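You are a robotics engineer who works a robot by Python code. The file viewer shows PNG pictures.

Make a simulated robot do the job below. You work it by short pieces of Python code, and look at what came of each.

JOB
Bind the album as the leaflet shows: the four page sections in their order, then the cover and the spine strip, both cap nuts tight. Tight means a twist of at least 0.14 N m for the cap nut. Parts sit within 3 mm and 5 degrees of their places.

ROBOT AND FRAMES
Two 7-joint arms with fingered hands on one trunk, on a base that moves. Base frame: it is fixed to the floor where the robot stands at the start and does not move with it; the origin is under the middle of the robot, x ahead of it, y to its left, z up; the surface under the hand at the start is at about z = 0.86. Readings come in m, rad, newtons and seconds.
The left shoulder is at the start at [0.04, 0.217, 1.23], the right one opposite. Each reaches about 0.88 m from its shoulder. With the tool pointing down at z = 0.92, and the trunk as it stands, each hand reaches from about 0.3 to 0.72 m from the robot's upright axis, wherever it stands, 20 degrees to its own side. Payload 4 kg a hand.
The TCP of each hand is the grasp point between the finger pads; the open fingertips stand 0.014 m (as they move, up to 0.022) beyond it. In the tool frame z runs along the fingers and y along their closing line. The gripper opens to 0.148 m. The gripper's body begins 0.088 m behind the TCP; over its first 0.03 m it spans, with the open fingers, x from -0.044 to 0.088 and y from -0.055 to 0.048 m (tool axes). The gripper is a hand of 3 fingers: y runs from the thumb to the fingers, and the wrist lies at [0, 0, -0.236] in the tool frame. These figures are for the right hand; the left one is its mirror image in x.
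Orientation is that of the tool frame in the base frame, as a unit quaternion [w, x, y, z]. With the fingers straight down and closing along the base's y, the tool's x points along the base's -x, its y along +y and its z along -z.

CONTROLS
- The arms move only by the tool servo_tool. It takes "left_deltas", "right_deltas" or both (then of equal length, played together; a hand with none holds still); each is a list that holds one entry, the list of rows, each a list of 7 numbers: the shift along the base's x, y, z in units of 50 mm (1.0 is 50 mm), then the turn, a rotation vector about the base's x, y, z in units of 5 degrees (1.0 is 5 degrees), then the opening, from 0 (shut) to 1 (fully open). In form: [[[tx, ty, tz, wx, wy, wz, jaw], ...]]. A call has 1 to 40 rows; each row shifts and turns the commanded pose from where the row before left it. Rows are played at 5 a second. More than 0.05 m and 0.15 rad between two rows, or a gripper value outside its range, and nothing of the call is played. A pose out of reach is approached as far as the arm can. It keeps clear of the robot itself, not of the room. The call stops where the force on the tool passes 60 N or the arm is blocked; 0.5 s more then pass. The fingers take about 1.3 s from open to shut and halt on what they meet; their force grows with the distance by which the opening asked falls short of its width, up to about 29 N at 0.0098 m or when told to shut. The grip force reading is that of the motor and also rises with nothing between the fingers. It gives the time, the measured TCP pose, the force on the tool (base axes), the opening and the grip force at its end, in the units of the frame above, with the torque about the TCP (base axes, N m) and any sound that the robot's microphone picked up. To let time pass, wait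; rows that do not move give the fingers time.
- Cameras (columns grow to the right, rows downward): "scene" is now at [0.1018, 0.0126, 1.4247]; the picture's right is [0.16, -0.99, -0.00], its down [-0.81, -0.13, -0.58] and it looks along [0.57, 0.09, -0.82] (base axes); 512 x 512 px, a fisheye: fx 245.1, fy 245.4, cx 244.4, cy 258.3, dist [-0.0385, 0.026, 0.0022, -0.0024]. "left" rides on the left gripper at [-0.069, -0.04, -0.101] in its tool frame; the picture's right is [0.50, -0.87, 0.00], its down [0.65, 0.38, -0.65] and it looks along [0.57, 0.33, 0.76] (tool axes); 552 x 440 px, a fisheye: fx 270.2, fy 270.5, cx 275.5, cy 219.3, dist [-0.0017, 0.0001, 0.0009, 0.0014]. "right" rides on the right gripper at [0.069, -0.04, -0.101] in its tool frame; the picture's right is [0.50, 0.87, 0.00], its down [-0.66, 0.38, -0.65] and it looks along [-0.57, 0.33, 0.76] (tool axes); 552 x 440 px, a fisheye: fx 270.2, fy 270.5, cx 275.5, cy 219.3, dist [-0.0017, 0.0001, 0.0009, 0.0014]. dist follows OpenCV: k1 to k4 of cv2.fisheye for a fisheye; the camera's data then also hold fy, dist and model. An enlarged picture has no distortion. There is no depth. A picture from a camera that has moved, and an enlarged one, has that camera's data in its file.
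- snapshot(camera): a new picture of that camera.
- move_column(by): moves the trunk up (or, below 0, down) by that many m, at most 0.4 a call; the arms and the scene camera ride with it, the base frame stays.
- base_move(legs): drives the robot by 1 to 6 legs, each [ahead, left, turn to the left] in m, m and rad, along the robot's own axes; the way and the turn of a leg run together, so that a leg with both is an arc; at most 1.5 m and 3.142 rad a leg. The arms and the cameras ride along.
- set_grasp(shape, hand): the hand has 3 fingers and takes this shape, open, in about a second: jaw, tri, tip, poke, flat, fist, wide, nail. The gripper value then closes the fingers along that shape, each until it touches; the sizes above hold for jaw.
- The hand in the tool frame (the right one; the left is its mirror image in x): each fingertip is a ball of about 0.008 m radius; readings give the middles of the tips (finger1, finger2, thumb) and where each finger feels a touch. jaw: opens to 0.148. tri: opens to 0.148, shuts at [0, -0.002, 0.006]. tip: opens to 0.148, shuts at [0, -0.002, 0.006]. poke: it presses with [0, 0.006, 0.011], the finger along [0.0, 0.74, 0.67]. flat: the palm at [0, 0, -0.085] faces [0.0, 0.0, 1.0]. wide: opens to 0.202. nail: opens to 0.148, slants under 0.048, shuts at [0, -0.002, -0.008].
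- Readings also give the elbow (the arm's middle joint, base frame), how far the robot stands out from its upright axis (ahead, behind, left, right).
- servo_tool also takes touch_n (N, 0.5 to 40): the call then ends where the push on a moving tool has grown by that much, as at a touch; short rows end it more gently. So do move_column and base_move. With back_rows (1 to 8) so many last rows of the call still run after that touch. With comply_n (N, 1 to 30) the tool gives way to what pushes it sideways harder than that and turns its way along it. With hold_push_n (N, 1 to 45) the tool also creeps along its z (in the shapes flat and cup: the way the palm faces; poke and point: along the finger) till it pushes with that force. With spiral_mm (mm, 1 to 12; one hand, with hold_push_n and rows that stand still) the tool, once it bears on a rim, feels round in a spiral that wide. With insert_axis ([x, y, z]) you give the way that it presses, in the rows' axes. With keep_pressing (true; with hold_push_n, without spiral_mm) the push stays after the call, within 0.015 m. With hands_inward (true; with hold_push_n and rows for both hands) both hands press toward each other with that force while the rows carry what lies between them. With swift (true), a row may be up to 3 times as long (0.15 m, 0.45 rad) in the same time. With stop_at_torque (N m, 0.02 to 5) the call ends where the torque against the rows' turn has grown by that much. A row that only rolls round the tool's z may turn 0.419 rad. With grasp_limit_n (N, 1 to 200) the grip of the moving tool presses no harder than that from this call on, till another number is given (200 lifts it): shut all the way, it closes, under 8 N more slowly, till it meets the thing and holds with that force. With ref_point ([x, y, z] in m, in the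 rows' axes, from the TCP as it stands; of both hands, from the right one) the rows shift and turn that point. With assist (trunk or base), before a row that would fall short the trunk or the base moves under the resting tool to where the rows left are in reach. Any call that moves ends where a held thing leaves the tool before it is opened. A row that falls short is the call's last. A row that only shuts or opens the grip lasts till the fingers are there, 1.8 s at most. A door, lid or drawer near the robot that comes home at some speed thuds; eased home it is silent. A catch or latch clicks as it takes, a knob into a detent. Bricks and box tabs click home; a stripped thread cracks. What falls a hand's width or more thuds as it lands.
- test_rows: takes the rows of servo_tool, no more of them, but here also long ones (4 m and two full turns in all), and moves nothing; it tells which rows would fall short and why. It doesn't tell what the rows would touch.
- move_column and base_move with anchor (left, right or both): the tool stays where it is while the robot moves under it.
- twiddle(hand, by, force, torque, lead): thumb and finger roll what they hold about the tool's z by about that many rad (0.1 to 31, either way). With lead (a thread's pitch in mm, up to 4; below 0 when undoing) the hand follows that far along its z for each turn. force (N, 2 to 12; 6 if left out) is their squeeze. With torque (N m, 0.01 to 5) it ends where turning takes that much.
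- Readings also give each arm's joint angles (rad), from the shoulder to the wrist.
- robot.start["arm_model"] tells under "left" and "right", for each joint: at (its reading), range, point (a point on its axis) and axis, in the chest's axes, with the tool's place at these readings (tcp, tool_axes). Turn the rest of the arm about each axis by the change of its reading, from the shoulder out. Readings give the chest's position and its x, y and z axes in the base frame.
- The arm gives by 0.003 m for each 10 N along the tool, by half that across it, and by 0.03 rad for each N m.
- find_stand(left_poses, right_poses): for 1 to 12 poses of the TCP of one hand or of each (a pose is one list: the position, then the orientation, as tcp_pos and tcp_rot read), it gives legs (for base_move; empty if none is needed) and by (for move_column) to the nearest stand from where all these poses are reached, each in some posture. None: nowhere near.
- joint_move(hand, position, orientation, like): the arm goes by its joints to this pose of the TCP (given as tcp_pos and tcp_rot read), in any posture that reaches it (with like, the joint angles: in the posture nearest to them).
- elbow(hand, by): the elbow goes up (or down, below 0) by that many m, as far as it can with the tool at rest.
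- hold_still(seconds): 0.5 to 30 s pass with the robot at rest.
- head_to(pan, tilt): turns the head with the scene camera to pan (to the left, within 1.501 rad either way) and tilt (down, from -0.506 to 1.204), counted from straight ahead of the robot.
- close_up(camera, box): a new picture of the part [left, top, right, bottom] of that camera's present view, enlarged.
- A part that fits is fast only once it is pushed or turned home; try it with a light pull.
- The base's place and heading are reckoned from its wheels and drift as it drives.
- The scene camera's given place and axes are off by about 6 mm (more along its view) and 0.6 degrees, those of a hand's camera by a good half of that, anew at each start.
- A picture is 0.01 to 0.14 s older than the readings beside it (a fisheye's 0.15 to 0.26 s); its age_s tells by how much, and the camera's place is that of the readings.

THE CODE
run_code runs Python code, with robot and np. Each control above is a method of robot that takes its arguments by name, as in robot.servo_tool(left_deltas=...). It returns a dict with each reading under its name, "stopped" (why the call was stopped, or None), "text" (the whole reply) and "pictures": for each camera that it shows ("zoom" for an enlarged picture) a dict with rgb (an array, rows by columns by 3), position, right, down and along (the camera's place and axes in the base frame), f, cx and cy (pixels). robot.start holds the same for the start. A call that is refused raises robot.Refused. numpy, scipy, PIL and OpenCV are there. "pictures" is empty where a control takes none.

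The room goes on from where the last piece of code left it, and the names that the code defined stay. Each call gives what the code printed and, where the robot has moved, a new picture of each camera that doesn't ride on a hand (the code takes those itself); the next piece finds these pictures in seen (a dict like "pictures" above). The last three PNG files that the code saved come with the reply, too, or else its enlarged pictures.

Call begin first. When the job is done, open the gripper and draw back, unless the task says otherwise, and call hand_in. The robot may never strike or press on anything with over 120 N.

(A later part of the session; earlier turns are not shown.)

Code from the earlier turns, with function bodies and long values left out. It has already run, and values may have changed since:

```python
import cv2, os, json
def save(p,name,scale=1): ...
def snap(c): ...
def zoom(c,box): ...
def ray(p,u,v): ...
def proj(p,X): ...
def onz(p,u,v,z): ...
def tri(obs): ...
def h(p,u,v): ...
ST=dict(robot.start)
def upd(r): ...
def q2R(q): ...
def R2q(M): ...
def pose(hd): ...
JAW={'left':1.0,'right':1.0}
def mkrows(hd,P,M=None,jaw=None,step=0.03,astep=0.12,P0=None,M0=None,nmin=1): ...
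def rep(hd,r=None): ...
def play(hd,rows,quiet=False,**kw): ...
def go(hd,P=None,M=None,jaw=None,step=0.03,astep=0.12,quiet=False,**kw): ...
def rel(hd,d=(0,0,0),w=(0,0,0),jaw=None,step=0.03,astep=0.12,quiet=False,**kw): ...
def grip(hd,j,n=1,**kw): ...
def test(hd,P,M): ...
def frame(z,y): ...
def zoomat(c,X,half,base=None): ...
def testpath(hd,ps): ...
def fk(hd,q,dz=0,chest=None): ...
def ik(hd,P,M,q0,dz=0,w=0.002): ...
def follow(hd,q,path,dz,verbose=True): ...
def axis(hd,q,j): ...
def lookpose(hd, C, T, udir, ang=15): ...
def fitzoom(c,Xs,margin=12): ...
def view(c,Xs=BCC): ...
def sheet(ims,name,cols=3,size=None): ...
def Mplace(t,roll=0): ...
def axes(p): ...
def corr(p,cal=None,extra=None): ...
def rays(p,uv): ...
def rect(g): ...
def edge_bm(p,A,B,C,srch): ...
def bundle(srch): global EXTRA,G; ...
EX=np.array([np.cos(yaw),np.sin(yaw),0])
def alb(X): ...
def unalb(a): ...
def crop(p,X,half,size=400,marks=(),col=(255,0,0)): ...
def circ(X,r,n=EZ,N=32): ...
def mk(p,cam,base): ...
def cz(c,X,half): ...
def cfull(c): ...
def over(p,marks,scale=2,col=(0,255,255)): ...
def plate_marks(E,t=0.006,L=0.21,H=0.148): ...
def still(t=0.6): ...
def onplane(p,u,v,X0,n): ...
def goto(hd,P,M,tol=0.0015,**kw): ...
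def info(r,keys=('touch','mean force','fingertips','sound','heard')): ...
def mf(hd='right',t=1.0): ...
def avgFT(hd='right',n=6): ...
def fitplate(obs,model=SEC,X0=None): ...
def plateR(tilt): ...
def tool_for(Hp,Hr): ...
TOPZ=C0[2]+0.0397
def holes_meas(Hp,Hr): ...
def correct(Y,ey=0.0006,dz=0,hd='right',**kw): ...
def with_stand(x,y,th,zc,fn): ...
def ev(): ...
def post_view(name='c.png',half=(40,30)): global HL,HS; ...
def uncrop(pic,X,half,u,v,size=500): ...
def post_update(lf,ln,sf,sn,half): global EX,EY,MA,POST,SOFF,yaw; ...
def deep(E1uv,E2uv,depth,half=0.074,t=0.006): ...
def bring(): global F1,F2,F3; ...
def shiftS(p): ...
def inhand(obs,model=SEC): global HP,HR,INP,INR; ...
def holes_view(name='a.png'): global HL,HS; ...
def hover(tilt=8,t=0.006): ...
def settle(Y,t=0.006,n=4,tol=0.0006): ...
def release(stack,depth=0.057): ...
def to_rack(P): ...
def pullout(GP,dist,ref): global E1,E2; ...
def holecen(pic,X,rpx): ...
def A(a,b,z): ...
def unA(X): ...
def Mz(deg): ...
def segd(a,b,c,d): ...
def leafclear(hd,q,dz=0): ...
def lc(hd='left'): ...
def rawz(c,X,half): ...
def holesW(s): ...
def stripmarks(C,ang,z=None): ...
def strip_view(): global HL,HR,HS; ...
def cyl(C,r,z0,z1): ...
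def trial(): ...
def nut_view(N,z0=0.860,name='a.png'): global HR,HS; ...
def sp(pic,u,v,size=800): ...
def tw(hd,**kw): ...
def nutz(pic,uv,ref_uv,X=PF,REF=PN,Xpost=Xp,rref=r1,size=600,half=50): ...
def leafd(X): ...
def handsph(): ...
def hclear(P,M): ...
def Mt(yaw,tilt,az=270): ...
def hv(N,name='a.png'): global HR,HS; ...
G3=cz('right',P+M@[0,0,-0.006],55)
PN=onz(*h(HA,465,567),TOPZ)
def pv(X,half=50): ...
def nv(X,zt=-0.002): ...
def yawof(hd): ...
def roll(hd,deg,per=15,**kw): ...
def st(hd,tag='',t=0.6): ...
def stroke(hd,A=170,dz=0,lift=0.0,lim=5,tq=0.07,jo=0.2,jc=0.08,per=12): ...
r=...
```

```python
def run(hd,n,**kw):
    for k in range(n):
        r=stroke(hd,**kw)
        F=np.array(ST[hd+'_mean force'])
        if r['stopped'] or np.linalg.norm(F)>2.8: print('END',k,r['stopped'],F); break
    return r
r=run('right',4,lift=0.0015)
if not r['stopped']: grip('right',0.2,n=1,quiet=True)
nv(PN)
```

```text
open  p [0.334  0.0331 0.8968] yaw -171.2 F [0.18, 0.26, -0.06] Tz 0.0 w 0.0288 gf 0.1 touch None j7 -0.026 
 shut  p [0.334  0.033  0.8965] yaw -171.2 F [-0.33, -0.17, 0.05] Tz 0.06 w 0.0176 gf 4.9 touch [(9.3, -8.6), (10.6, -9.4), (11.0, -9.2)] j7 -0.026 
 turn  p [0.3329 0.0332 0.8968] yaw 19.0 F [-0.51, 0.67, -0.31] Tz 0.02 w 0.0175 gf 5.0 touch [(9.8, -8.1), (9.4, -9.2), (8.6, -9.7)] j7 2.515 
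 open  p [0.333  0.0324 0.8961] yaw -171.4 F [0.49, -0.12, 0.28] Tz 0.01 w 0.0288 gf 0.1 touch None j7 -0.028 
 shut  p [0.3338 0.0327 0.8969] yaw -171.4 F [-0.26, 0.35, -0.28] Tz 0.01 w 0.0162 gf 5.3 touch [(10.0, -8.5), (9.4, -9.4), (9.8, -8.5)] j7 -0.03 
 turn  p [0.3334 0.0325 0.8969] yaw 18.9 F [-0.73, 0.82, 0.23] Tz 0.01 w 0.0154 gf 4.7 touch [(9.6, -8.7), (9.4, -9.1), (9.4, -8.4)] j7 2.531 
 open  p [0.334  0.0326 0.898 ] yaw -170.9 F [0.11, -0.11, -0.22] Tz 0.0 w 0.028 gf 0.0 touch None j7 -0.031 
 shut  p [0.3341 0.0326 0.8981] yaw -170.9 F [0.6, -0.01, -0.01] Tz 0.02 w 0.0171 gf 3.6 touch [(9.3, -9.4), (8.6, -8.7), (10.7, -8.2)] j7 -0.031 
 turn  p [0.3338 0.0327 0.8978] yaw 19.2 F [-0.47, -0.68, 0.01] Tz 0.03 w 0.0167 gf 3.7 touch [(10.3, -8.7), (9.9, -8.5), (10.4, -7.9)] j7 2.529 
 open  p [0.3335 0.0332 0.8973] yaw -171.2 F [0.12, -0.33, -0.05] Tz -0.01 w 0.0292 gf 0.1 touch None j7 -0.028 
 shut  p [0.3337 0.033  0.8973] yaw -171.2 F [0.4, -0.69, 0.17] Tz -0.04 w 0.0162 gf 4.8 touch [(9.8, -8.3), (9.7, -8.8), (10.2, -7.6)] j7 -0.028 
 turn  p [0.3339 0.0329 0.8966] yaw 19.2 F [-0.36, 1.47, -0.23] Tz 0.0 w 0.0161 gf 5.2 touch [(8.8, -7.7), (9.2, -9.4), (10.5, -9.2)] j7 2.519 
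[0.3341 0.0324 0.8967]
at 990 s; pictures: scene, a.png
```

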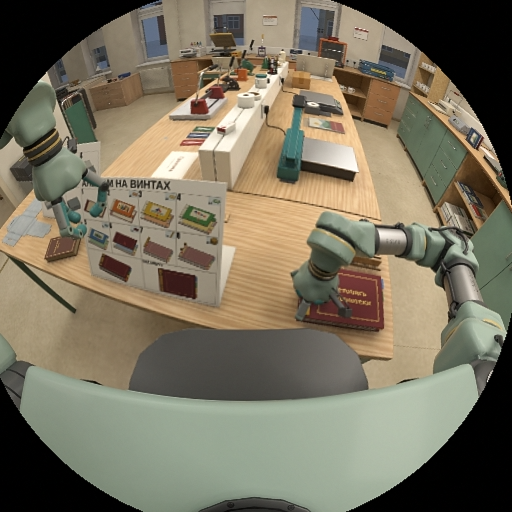

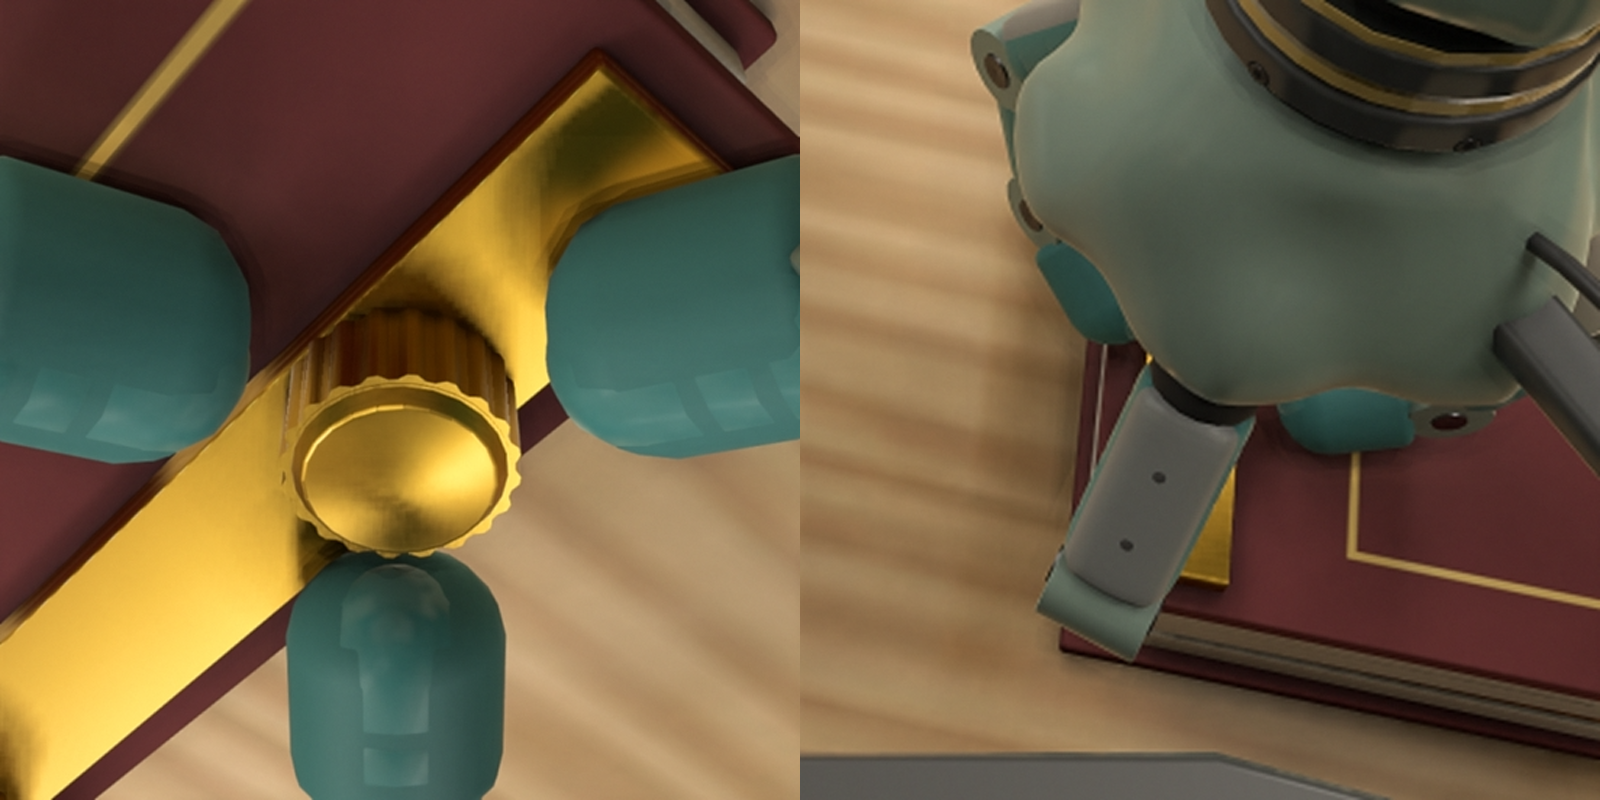

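```python
r=stroke('right',lift=0.0015,dz=-0.001)
if not r['stopped']: r=run('right',4,lift=0.0015)
if not r['stopped']: grip('right',0.2,n=1,quiet=True)
nv(PN)
```

```text
open  p [0.3336 0.0338 0.8955] yaw -171.2 F [-0.23, -0.11, 0.9] Tz 0.01 w 0.0296 gf 0.0 touch [None, (17.7, 0.2), None] j7 -0.012 
 shut  p [0.3328 0.0314 0.8956] yaw -171.2 F [-0.64, -0.7, -0.15] Tz 0.04 w 0.0161 gf 5.1 touch [(10.0, -8.9), (9.8, -7.3), (9.9, -8.7)] j7 -0.014 
 turn  p [0.3325 0.0311 0.8954] yaw 19.2 F [1.36, 1.84, 0.29] Tz 0.05 w 0.0159 gf 4.4 touch [(9.6, -7.6), (9.4, -8.2), (10.2, -9.5)] j7 2.517 
 open  p [0.3333 0.0326 0.8973] yaw -170.9 F [-0.13, -0.2, -0.15] Tz 0.02 w 0.03 gf 0.1 touch None j7 -0.024 
 shut  p [0.3335 0.0323 0.8971] yaw -170.9 F [0.46, -0.95, -0.02] Tz 0.0 w 0.0177 gf 5.1 touch [(9.7, -8.2), (8.8, -8.5), (9.7, -8.6)] j7 -0.024 
 turn  p [0.334  0.034  0.8955] yaw 19.2 F [0.94, 0.92, 0.94] Tz 0.01 w 0.0177 gf 3.9 touch [(9.1, -8.3), (10.0, -7.1), (9.7, -7.3)] j7 2.527 
 open  p [0.3342 0.0339 0.896 ] yaw -170.9 F [-0.01, -0.12, -0.1] Tz -0.02 w 0.0291 gf 0.0 touch None j7 -0.033 
 shut  p [0.3343 0.0338 0.8955] yaw -170.9 F [0.72, -0.93, 0.01] Tz 0.01 w 0.0176 gf 5.0 touch [(9.9, -8.0), (10.0, -9.1), (8.2, -8.3)] j7 -0.033 
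 turn  p [0.3341 0.0337 0.8965] yaw 19.1 F [-0.26, 0.89, 2.86] Tz 0.03 w 0.0175 gf 4.6 touch [(8.7, -6.8), (9.4, -7.2), (9.9, -6.7)] j7 2.515 
END 1 None [-0.26  0.89  2.86]
[0.3336 0.0328 0.8964]
at 1025 s; pictures: scene, a.png
```

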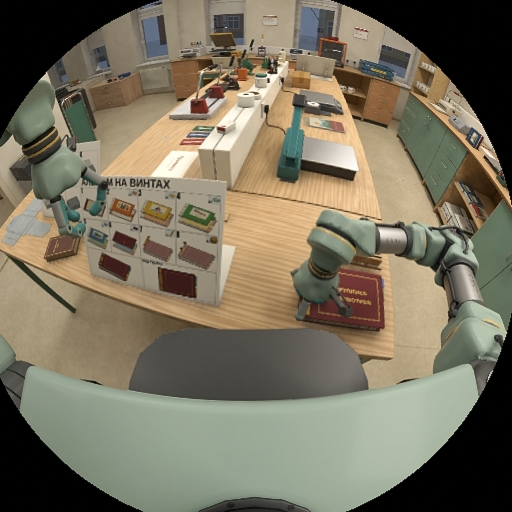

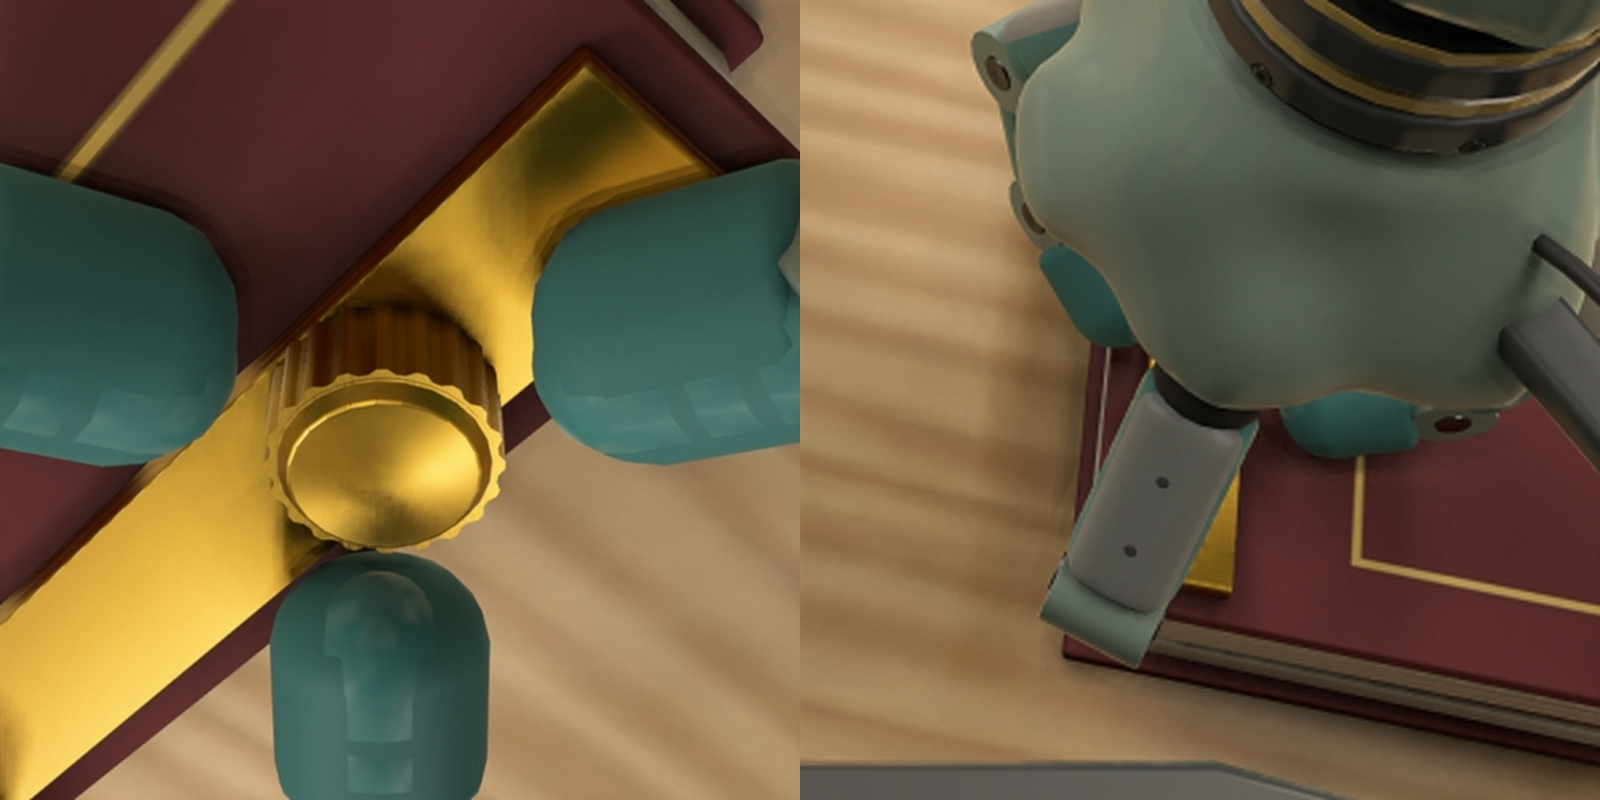

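```python
def Tz(hd,n=10):
    T=[];F=[]
    for i in range(n):
        upd(robot.hold_still(seconds=0.5)); T.append(ST[hd+'_wrist_torque']); F.append(ST[hd+'_mean force'])
    return np.mean(T,0),np.mean(F,0)
rel('right',(0,0,0.002),quiet=True); roll('right',120,per=20)
T0b,F0b=Tz('right',12); print('bias',T0b.round(3),F0b.round(2))
r=rel('right',(0,0,-0.004),step=0.0005,touch_n=1.2); st('right','down')
```

```text
bias [-0.008 -0.006  0.004] [-0.01  0.07  0.1 ]
right t=1035.9 p [0.3327 0.033  0.895 ] z [ 0.0014  0.0038 -1.    ] y [-0.6508 -0.7592 -0.0038] F [-1.0, 0.4, 2.3] T [-0.01, 0.04, 0.01] w 0.0286 gf 0.0 
down p [0.3328 0.0328 0.8949] yaw 139.4 F [-0.4, 0.41, 1.68] Tz 0.0 w 0.0286 gf 0.0 touch None j7 0.75
at 1036 s; pictures: scene
```

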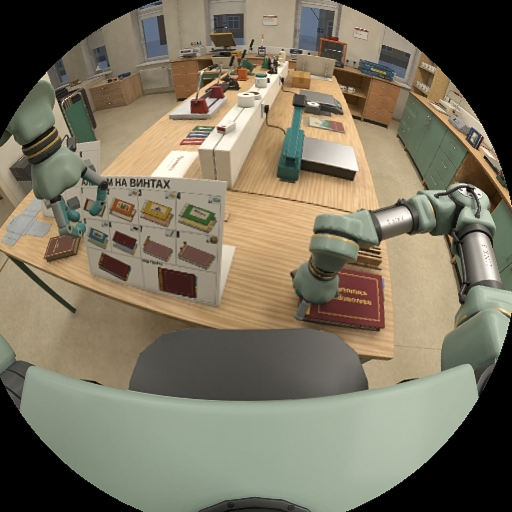

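```python
rel('right',(0,0,0.0004),quiet=True)
r=grip('right',0.05,n=1,quiet=True,grasp_limit_n=10); st('right','shut')
def creep(hd,total,step,tmax,n=4):
    done=0
    while done<total:
        r=roll(hd,-step,per=5,stop_at_torque=0.2); done+=step
        T,F=Tz(hd,n); tc=r.get(hd+'_touch')
        print('  turned',done,'yaw %.1f'%yawof(hd),'Tz %.3f'%(T[2]-T0b[2]),'F',F.round(1),'w',ST[hd+'_width'],'gf',ST[hd+'_finger_force'],None if tc is None else [None if c is None else (round(float(np.hypot(c[0],c[1]))*1e3,1),round(c[2]*1e3,1)) for c in tc],r['stopped'] or '',[l for l in r['text'].split('\n') if 'sound' in l or 'heard' in l] or '')
        if r['stopped'] or T[2]-T0b[2]>tmax: break
    return T[2]-T0b[2]
creep('right',110,22,0.07)
nv(PN)
```

```text
shut p [0.3345 0.0348 0.8949] yaw 139.4 F [2.99, -0.61, 0.73] Tz -0.02 w 0.0163 gf 9.6 touch [(13.1, -0.9), (7.4, -9.6), (10.3, -3.1)] j7 0.754 
  turned 22 yaw 117.3 Tz 0.106 F [ 3.5 -0.   0.6] w 0.0154 gf 9.6 [(11.8, 0.0), (8.5, -10.6), (11.1, -3.8)]  
[0.3343 0.0322 0.8947]
at 1043 s; pictures: scene, a.png
```

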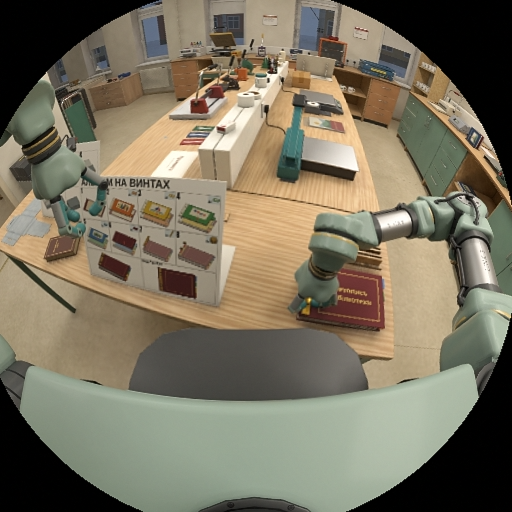

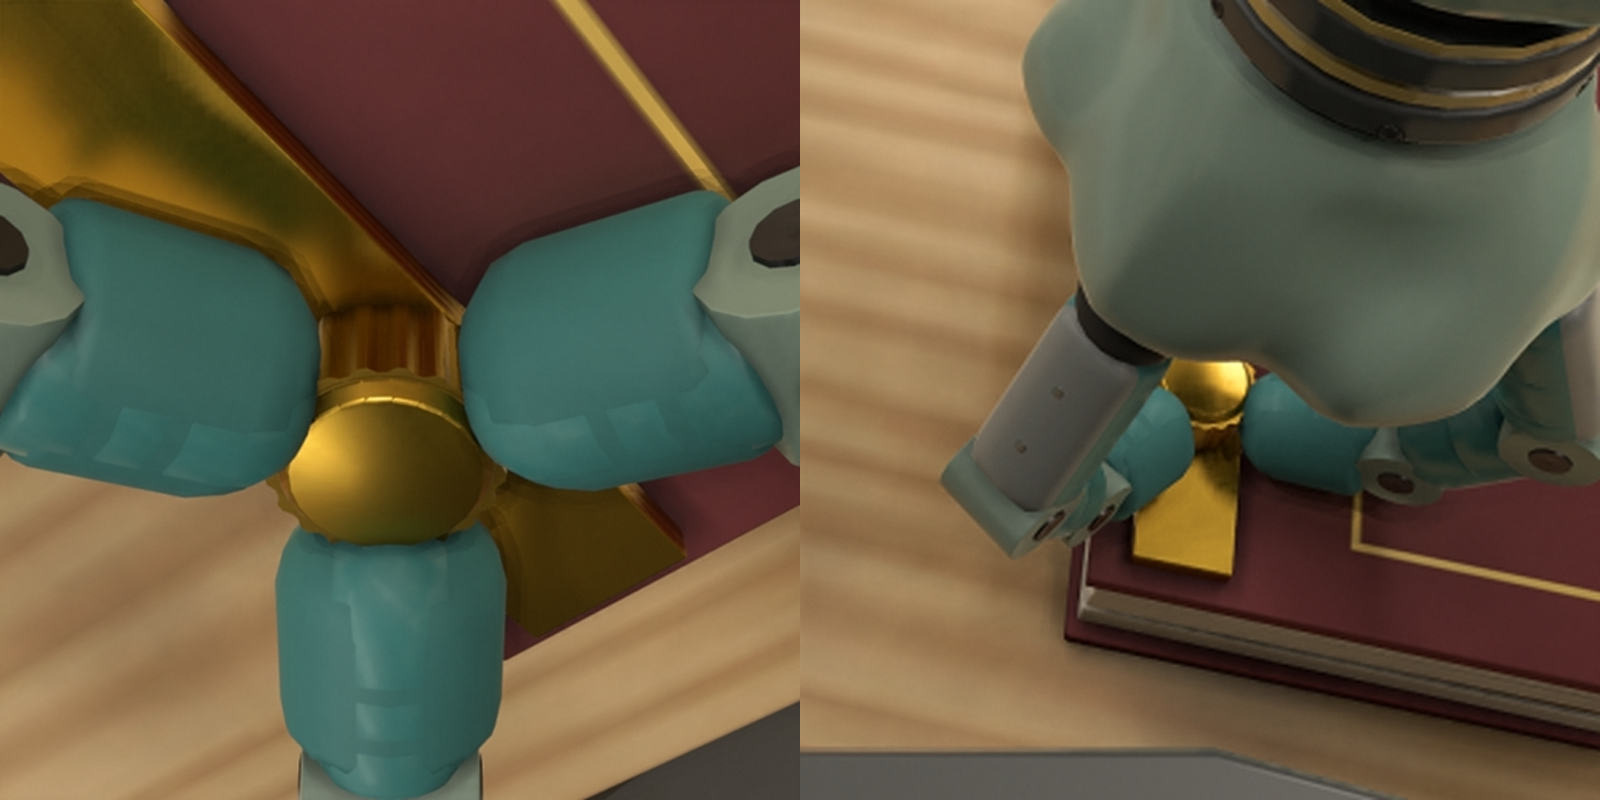

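```python
roll('right',5,per=5); grip('right',0.17,n=1,quiet=True); rel('right',(0,0,0.004),jaw=0.2,quiet=True); st('right','up')
roll('right',40,per=20); still()
def nutoff(hd,zn):
    P,M=pose(hd); return cz(hd,P+M@[0,0,-0.004],60)
RN=nutoff('right',0); save(RN,'a.png',2); print(pose('right')[0])
```

```text
up p [0.3337 0.0327 0.8993] yaw 122.0 F [-0.24, 0.01, -0.49] Tz 0.03 w 0.0285 gf 0.0 touch None j7 1.002 
[0.3342 0.0331 0.8998]
at 1047 s; pictures: scene, a.png
```

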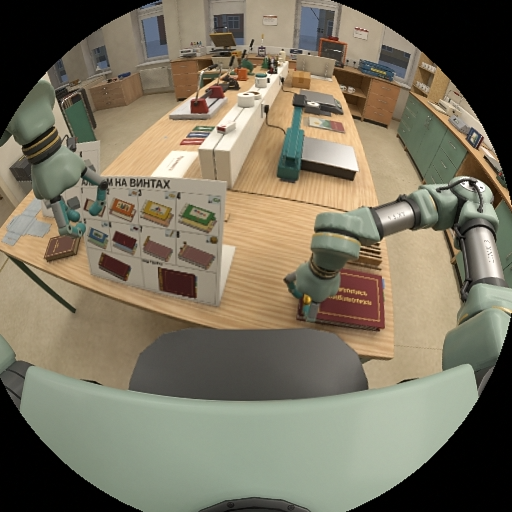

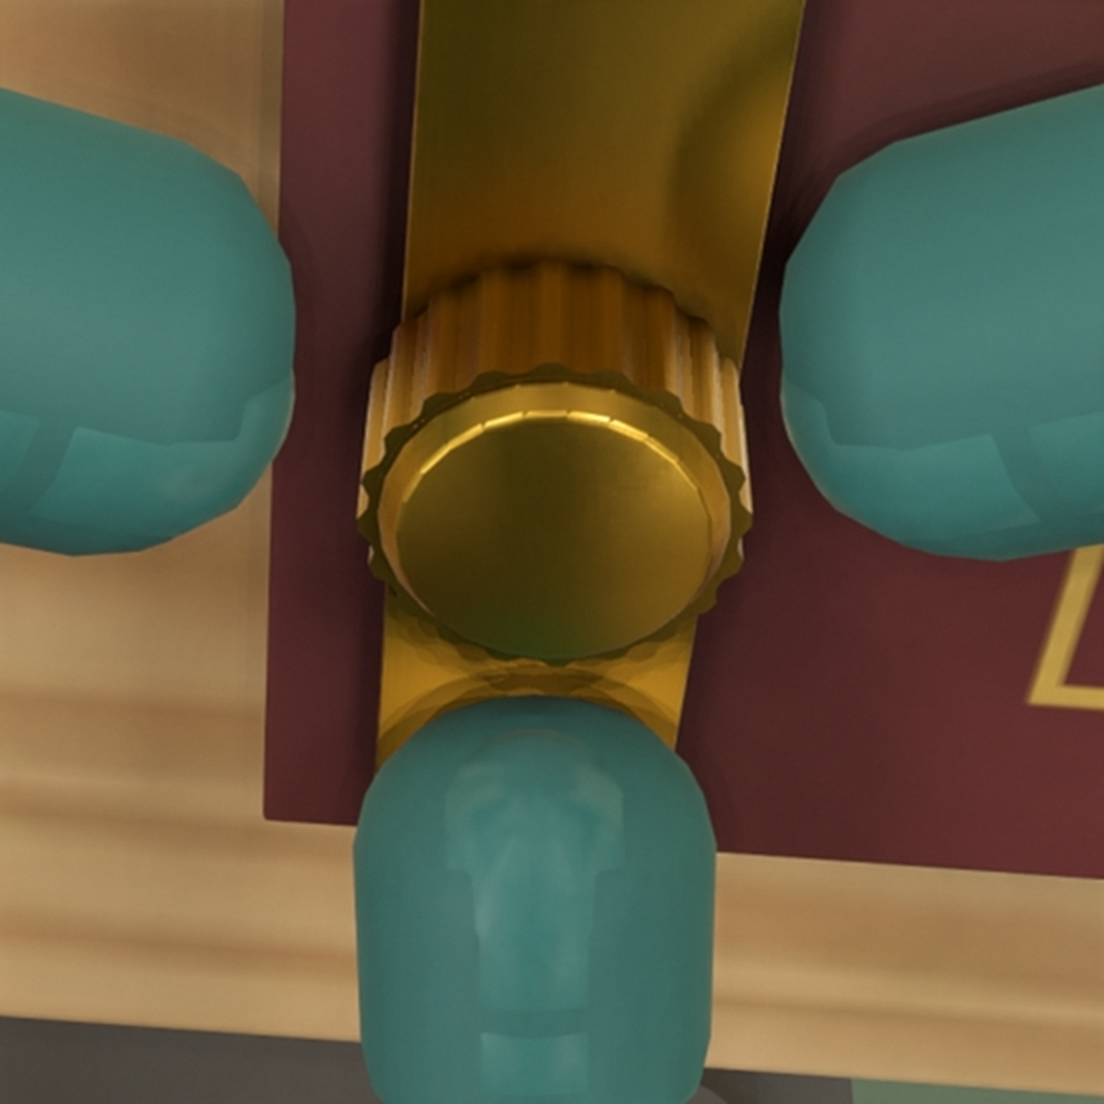

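```python
rel('right',(0.0001,-0.0008,-0.0032),step=0.001,quiet=True); st('right','down')
r=grip('right',0.05,n=1,quiet=True,grasp_limit_n=5); st('right','shut5',1.0)
r=grip('right',0.05,n=3,quiet=True,grasp_limit_n=10); st('right','shut10',1.0)
```

```text
down p [0.3335 0.0321 0.8952] yaw 162.5 F [0.16, -0.11, -0.17] Tz 0.03 w 0.0285 gf 0.0 touch None j7 0.382 
shut5 p [0.334  0.0314 0.8948] yaw 162.5 F [0.96, -1.99, 0.12] Tz -0.04 w 0.0191 gf 5.1 touch [(14.5, 0.1), (9.0, -9.1), (11.4, -9.2)] j7 0.382 
shut10 p [0.3339 0.0314 0.8947] yaw 162.5 F [0.25, -2.15, 0.15] Tz -0.03 w 0.018 gf 9.8 touch [(13.2, -0.2), (7.3, -8.7), (10.3, -9.2)] j7 0.382
at 1053 s; pictures: scene
```

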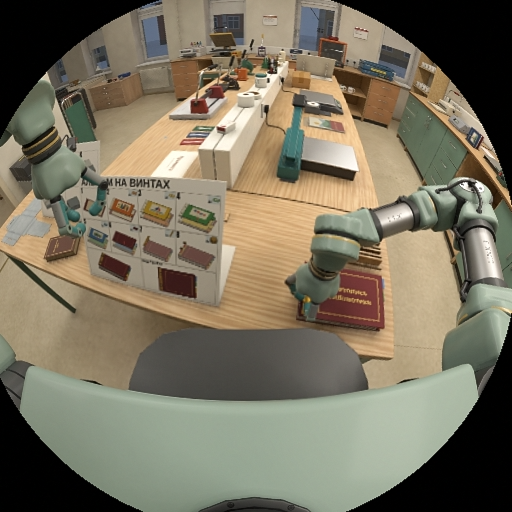

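```python
def contacts(hd,n=3):
    C=[]
    for i in range(n):
        r=upd(robot.hold_still(seconds=0.5)); tc=r.get(hd+'_touch')
        C.append([[np.nan]*3 if (tc is None or c is None) else c for c in (tc or [None]*3)])
    C=np.array(C,float)
    import warnings
    with warnings.catch_warnings():
        warnings.simplefilter('ignore'); m=np.nanmean(C,0)
    return np.hypot(m[:,0],m[:,1])*1e3,m[:,2]*1e3
def seat(hd,lim=6,tries=4):
    for k in range(tries):
        grip(hd,0.05,n=1,quiet=True,grasp_limit_n=lim); rr,zz=contacts(hd); F=np.array(ST[hd+'_mean force'])
        print(' seat',pose(hd)[0].round(4),'r',rr.round(1),'z',zz.round(1),'F',F)
        if np.all(zz<-5.8): return True
        grip(hd,0.18,n=1,quiet=True); rel(hd,(0,0,0.0005),quiet=True)
    return False
grip('right',0.18,n=1,quiet=True); rel('right',(0,0,0.0006),quiet=True)
print(seat('right'))
```

```text
seat [0.3329 0.0321 0.8959] r [14.5  7.8  9.6] z [ 0. -9. -8.] F [-0.21 -1.68 -0.52]
 seat [0.3322 0.0326 0.895 ] r [10.4  7.8  9.9] z [-8.  -9.3 -7.8] F [ 0.63 -0.45 -0.18]
True
at 1062 s; pictures: scene
```

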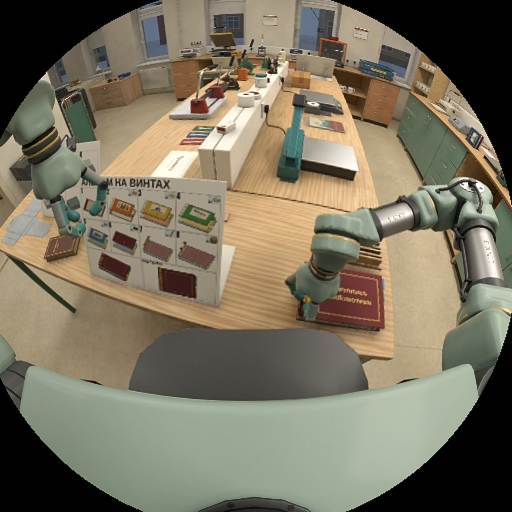

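```python
grip('right',0.05,n=3,quiet=True,grasp_limit_n=10); print(contacts('right'),ST['right_mean force'])
creep('right',120,20,0.07)
```

```text
(array([10.5806,  8.2981,  9.7291]), array([-8.1   , -9.0667, -9.1   ])) [-0.01, -0.55, 0.19]
  turned 20 yaw 142.3 Tz 0.068 F [ 0.6 -0.7  0.1] w 0.0152 gf 9.9 [(10.8, -8.3), (7.7, -9.0), (10.0, -8.2)]  
  turned 40 yaw 122.5 Tz 0.066 F [-0.   0.9 -0. ] w 0.0157 gf 9.7 [(9.3, -7.4), (8.2, -6.6), (9.9, -8.0)]  
  turned 60 yaw 102.8 Tz 0.053 F [0.6 1.5 0.4] w 0.0157 gf 9.6 [(8.7, -7.0), (9.4, -4.7), (10.3, -7.6)]  
  turned 80 yaw 82.3 Tz 0.096 F [2.1 1.7 0.7] w 0.0153 gf 9.9 [(9.2, -6.9), (8.8, -6.4), (10.5, -6.9)]
at 1077 s; pictures: scene
```

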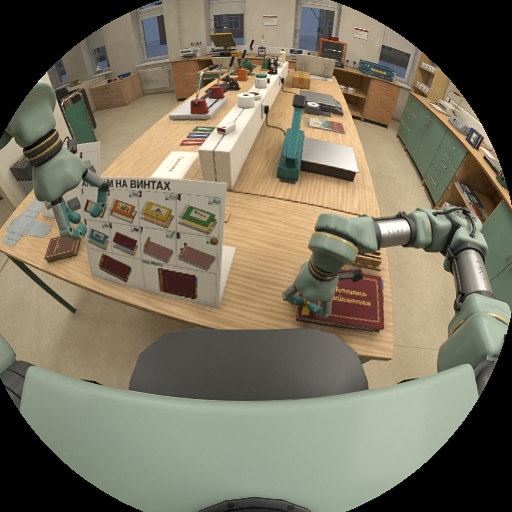

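```python
BOX=None
def nutpic(hd):
    r=robot.close_up(camera=hd,box=[230,165,322,257]); return r['pictures']['zoom']['rgb']
ims=[nutpic('right')]
for k in range(5):
    creep('right',6,6,0.2,n=5); ims.append(nutpic('right'))
sheet(ims,'a.png',3,552)
```

```text
turned 6 yaw 76.5 Tz 0.124 F [2.2 1.6 0.6] w 0.0159 gf 10.3 [(9.8, -7.1), (9.7, -6.1), (10.4, -5.3)]  
  turned 6 yaw 70.6 Tz 0.108 F [2.2 1.6 0.7] w 0.0159 gf 10.0 [(10.2, -6.4), (9.5, -5.6), (10.9, -7.0)]  
  turned 6 yaw 64.4 Tz 0.064 F [2.3 2.2 2. ] w 0.016 gf 10.4 [(9.6, -6.6), (9.4, -4.8), (11.1, -6.7)]  
  turned 6 yaw 58.2 Tz 0.024 F [2.4 1.9 2.5] w 0.0163 gf 9.8 [(10.3, -5.6), (7.9, -3.8), (10.2, -5.9)]  
  turned 6 yaw 52.5 Tz 0.020 F [2.3 1.4 3.8] w 0.0155 gf 10.0 [(10.5, -6.2), (8.7, -4.2), (10.2, -4.8)]
at 1094 s; pictures: scene, a.png
```

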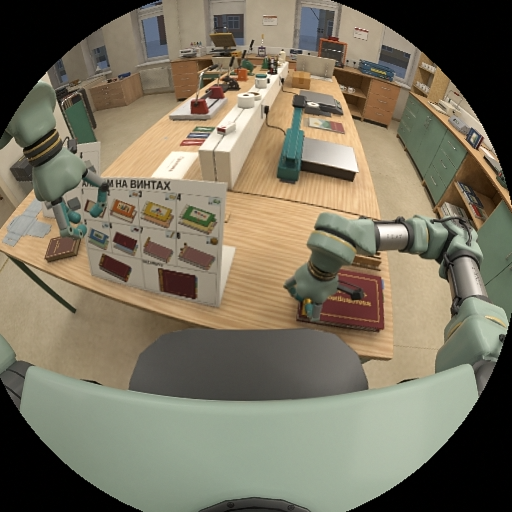

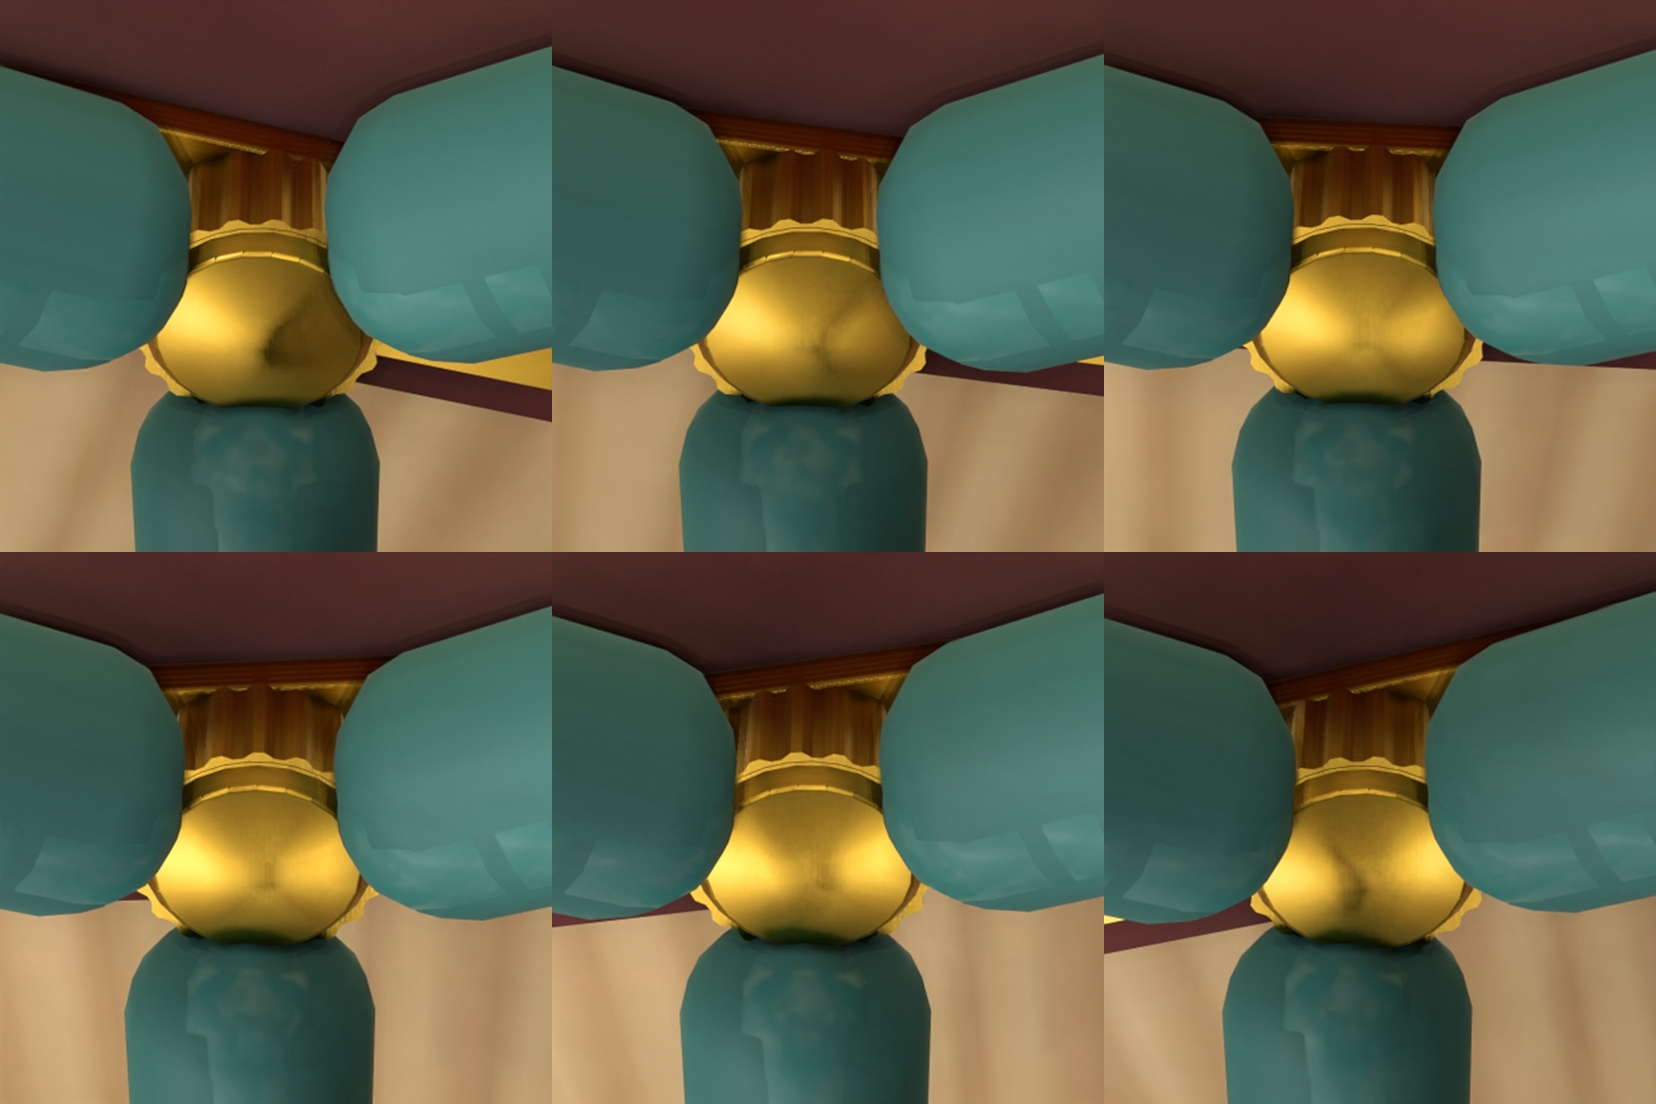

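```python
grip('right',0.2,n=1,quiet=True); st('right','open'); PN=np.r_[pose('right')[0][:2],TOPZ]
rel('right',(0,0,0.03),step=0.008,quiet=True)
P,M=pose('right'); PF=PN+0.08*EX
r=go('right',np.r_[PF[:2],0.925],Mz(68.8),step=0.015); still()
HR=cz('right',PF,70); HS=cz('scene',(PF+PN)/2,24)
sheet([over(HR,cyl(PF,0.0097,0.897,0.906)),over(HS,cyl(PF,0.0097,0.897,0.906)+cyl(PN,0.0097,0.895,0.904))],'a.png',2,800)
```

```text
open p [0.3348 0.0338 0.8989] yaw 52.6 F [0.11, -0.21, -0.05] Tz 0.01 w 0.0291 gf 0.1 touch None j7 2.028 
right t=1099.1 p [0.414  0.0473 0.926 ] z [-0.0062  0.0055 -1.    ] y [-0.9297  0.3681  0.0077] F [-0.3, 0.5, 0.0] T [0.03, -0.01, 0.0] w 0.0291 gf 0.1
at 1100 s; pictures: scene, a.png
```

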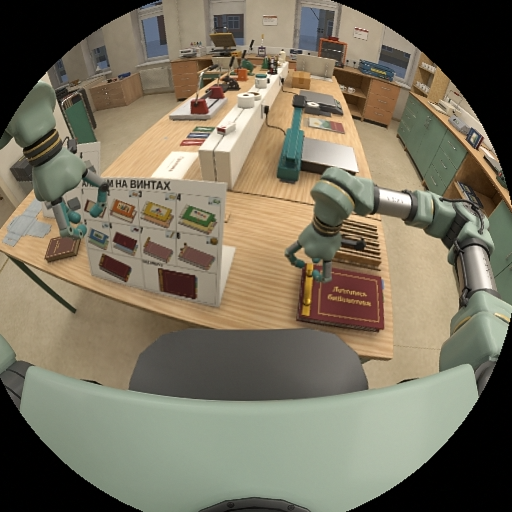

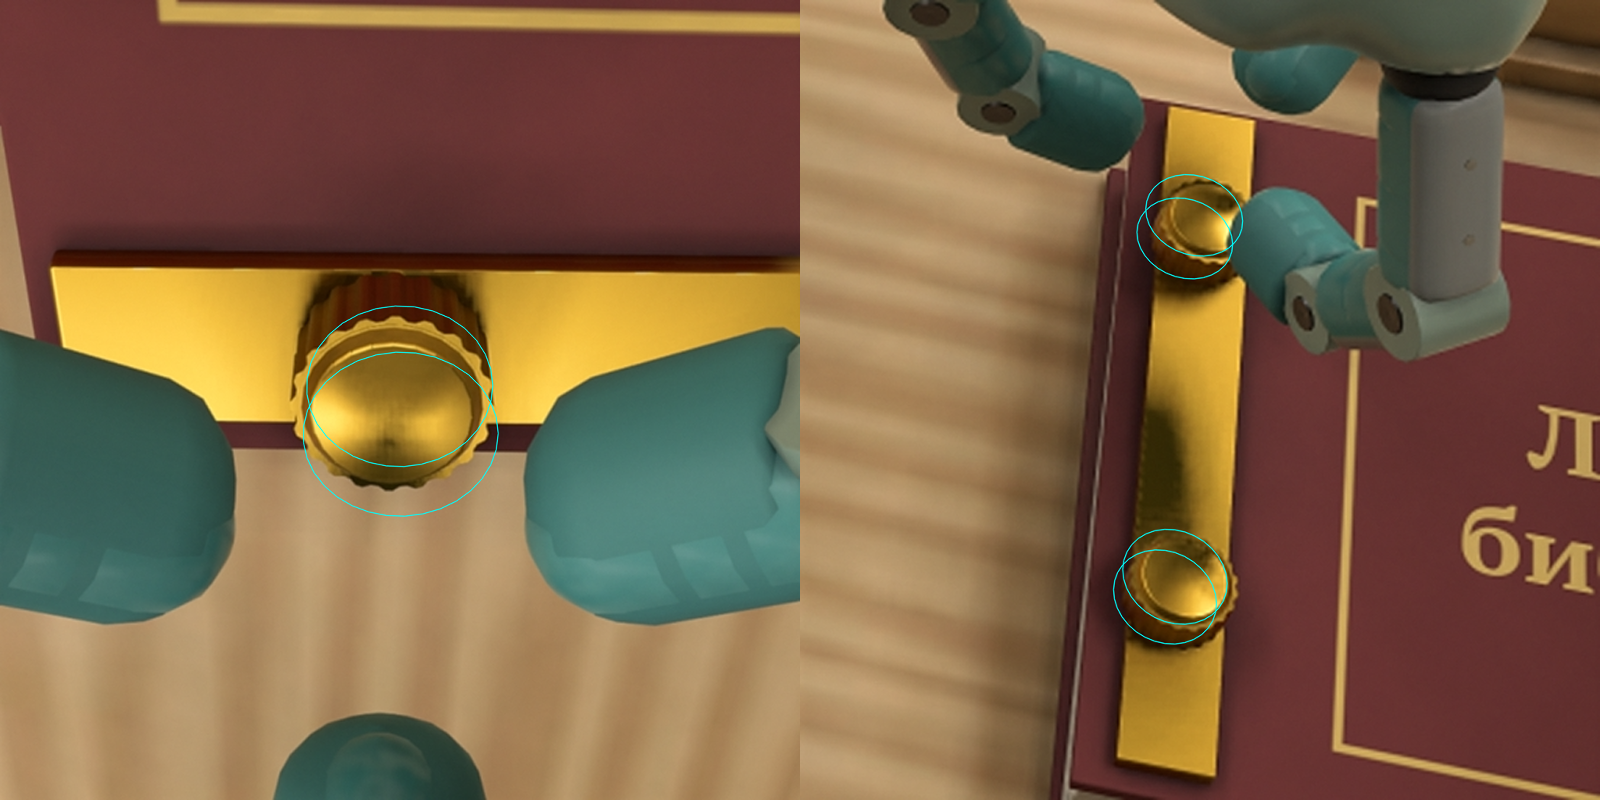

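```python
def camaxes(p): return np.column_stack([p['right'],p['down'],p['along']])
# gripped-nut reference in the camera frame (nail grip, picture G3: knurl top centre)
pG=G3; zc=pG['position'][2]; Xg=onz(*sp(pG,378,450),zc-0.101+0.0098); VREF=camaxes(pG).T@(Xg-pG['position']); print(VREF)
def nutdelta(p,u,v,ztop,size=800):
    P,M=pose('right'); zc=p['position'][2]
    X=onz(*sp(p,u,v,size),zc-0.101-(P[2]-ztop)); d=X-(p['position']+camaxes(p)@VREF); d[2]=0; print('delta mm',d*1e3); return d
d=nutdelta(HR,392,403,0.906)
P,M=pose('right'); rel('right',d+[0,0,0.9-P[2]],step=0.005,touch_n=2); st('right','down')
HR=cz('right',PF,70); save(cv2.resize(HR['rgb'],(800,800),interpolation=cv2.INTER_CUBIC),'a.png')
```

```text
[-0.0002  0.0016  0.1221]
delta mm [-0.2483 -5.1665  0.    ]
right t=1101.4 p [0.4138 0.0417 0.8993] z [-0.005   0.0038 -1.    ] y [-0.9297  0.3682  0.0061] F [0.0, 0.7, 0.0] T [-0.02, 0.01, -0.01] w 0.0291 gf 0.0 
down p [0.4137 0.0417 0.8993] yaw 68.4 F [0.06, -0.37, 0.29] Tz -0.04 w 0.0291 gf 0.1 touch None j7 1.531
at 1102 s; pictures: scene, a.png
```

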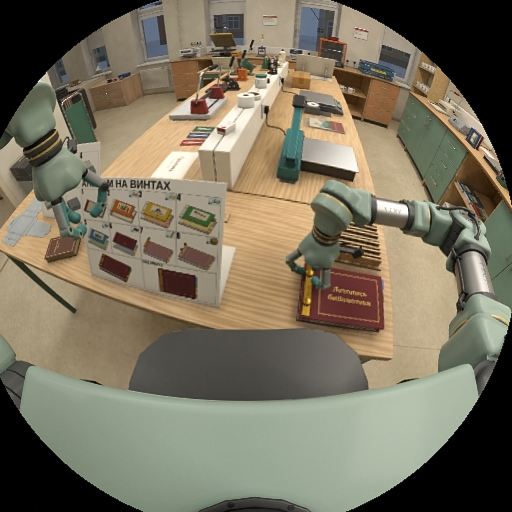

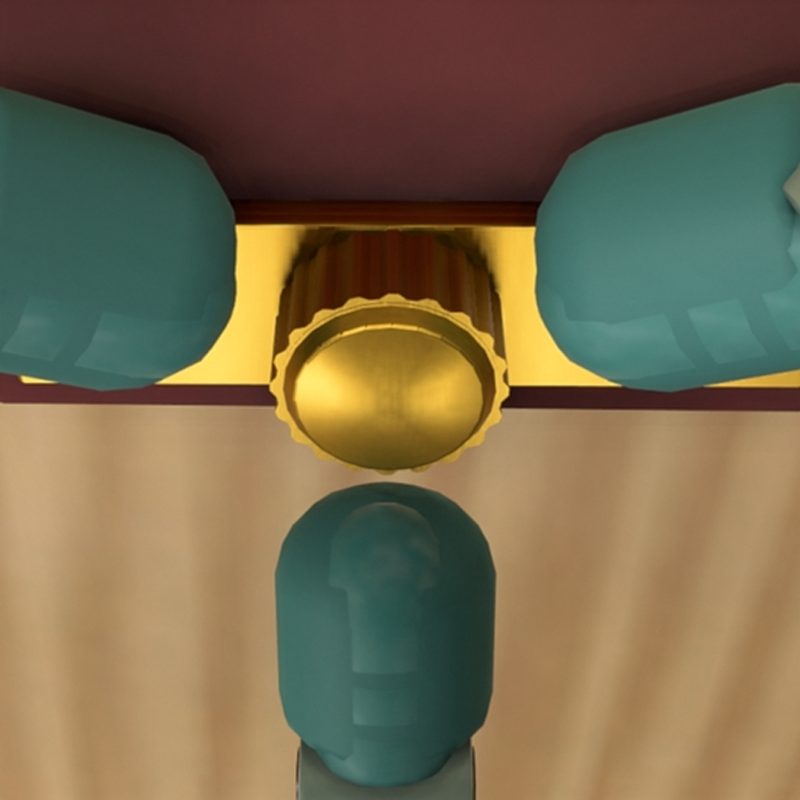

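```python
d=nutdelta(HR,390,384,0.906)
rel('right',d+[0,0,-0.0022],step=0.001,quiet=True); st('right','down')
grip('right',0.08,n=1,quiet=True,grasp_limit_n=5); st('right',' shut ')
r=roll('right',-50,per=10,stop_at_torque=0.07); st('right',' turn ')
if not r['stopped']: r=run('right',2,lift=0.0015)
grip('right',0.2,n=1,quiet=True); nv(PF)
```

```text
delta mm [-0.142   0.0914  0.    ]
down p [0.4149 0.0416 0.8989] yaw 68.4 F [-0.43, -0.34, -0.29] Tz -0.03 w 0.0291 gf 0.1 touch None j7 1.531 
 shut  p [0.414  0.0405 0.8971] yaw 68.4 F [-1.29, 1.97, -0.17] Tz 0.01 w 0.0189 gf 5.0 touch [(8.9, -7.6), (12.2, -7.8), (8.7, -7.8)] j7 1.529 
 turn  p [0.4135 0.0408 0.8973] yaw 18.6 F [-1.31, 1.39, 2.18] Tz 0.0 w 0.0188 gf 4.8 touch [(8.9, -7.7), (10.7, -8.3), (7.9, -8.7)] j7 2.286 
 open  p [0.4149 0.0422 0.8979] yaw -171.4 F [0.13, 0.04, 0.01] Tz -0.02 w 0.0289 gf 0.1 touch None j7 -0.377 
 shut  p [0.4148 0.0422 0.8981] yaw -171.4 F [-0.2, -0.14, 0.12] Tz -0.01 w 0.0187 gf 3.7 touch [(8.8, -7.7), (9.0, -6.6), (11.0, -8.2)] j7 -0.377 
 turn  p [0.4143 0.0419 0.8976] yaw 18.5 F [-1.58, 3.12, 2.27] Tz 0.06 w 0.0169 gf 4.9 touch [(8.2, -4.8), (8.6, -6.5), (9.8, -5.7)] j7 2.3 
END 0 None [-1.58  3.12  2.27]
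[0.4145 0.0408 0.8997]
at 1122 s; pictures: scene, a.png
```

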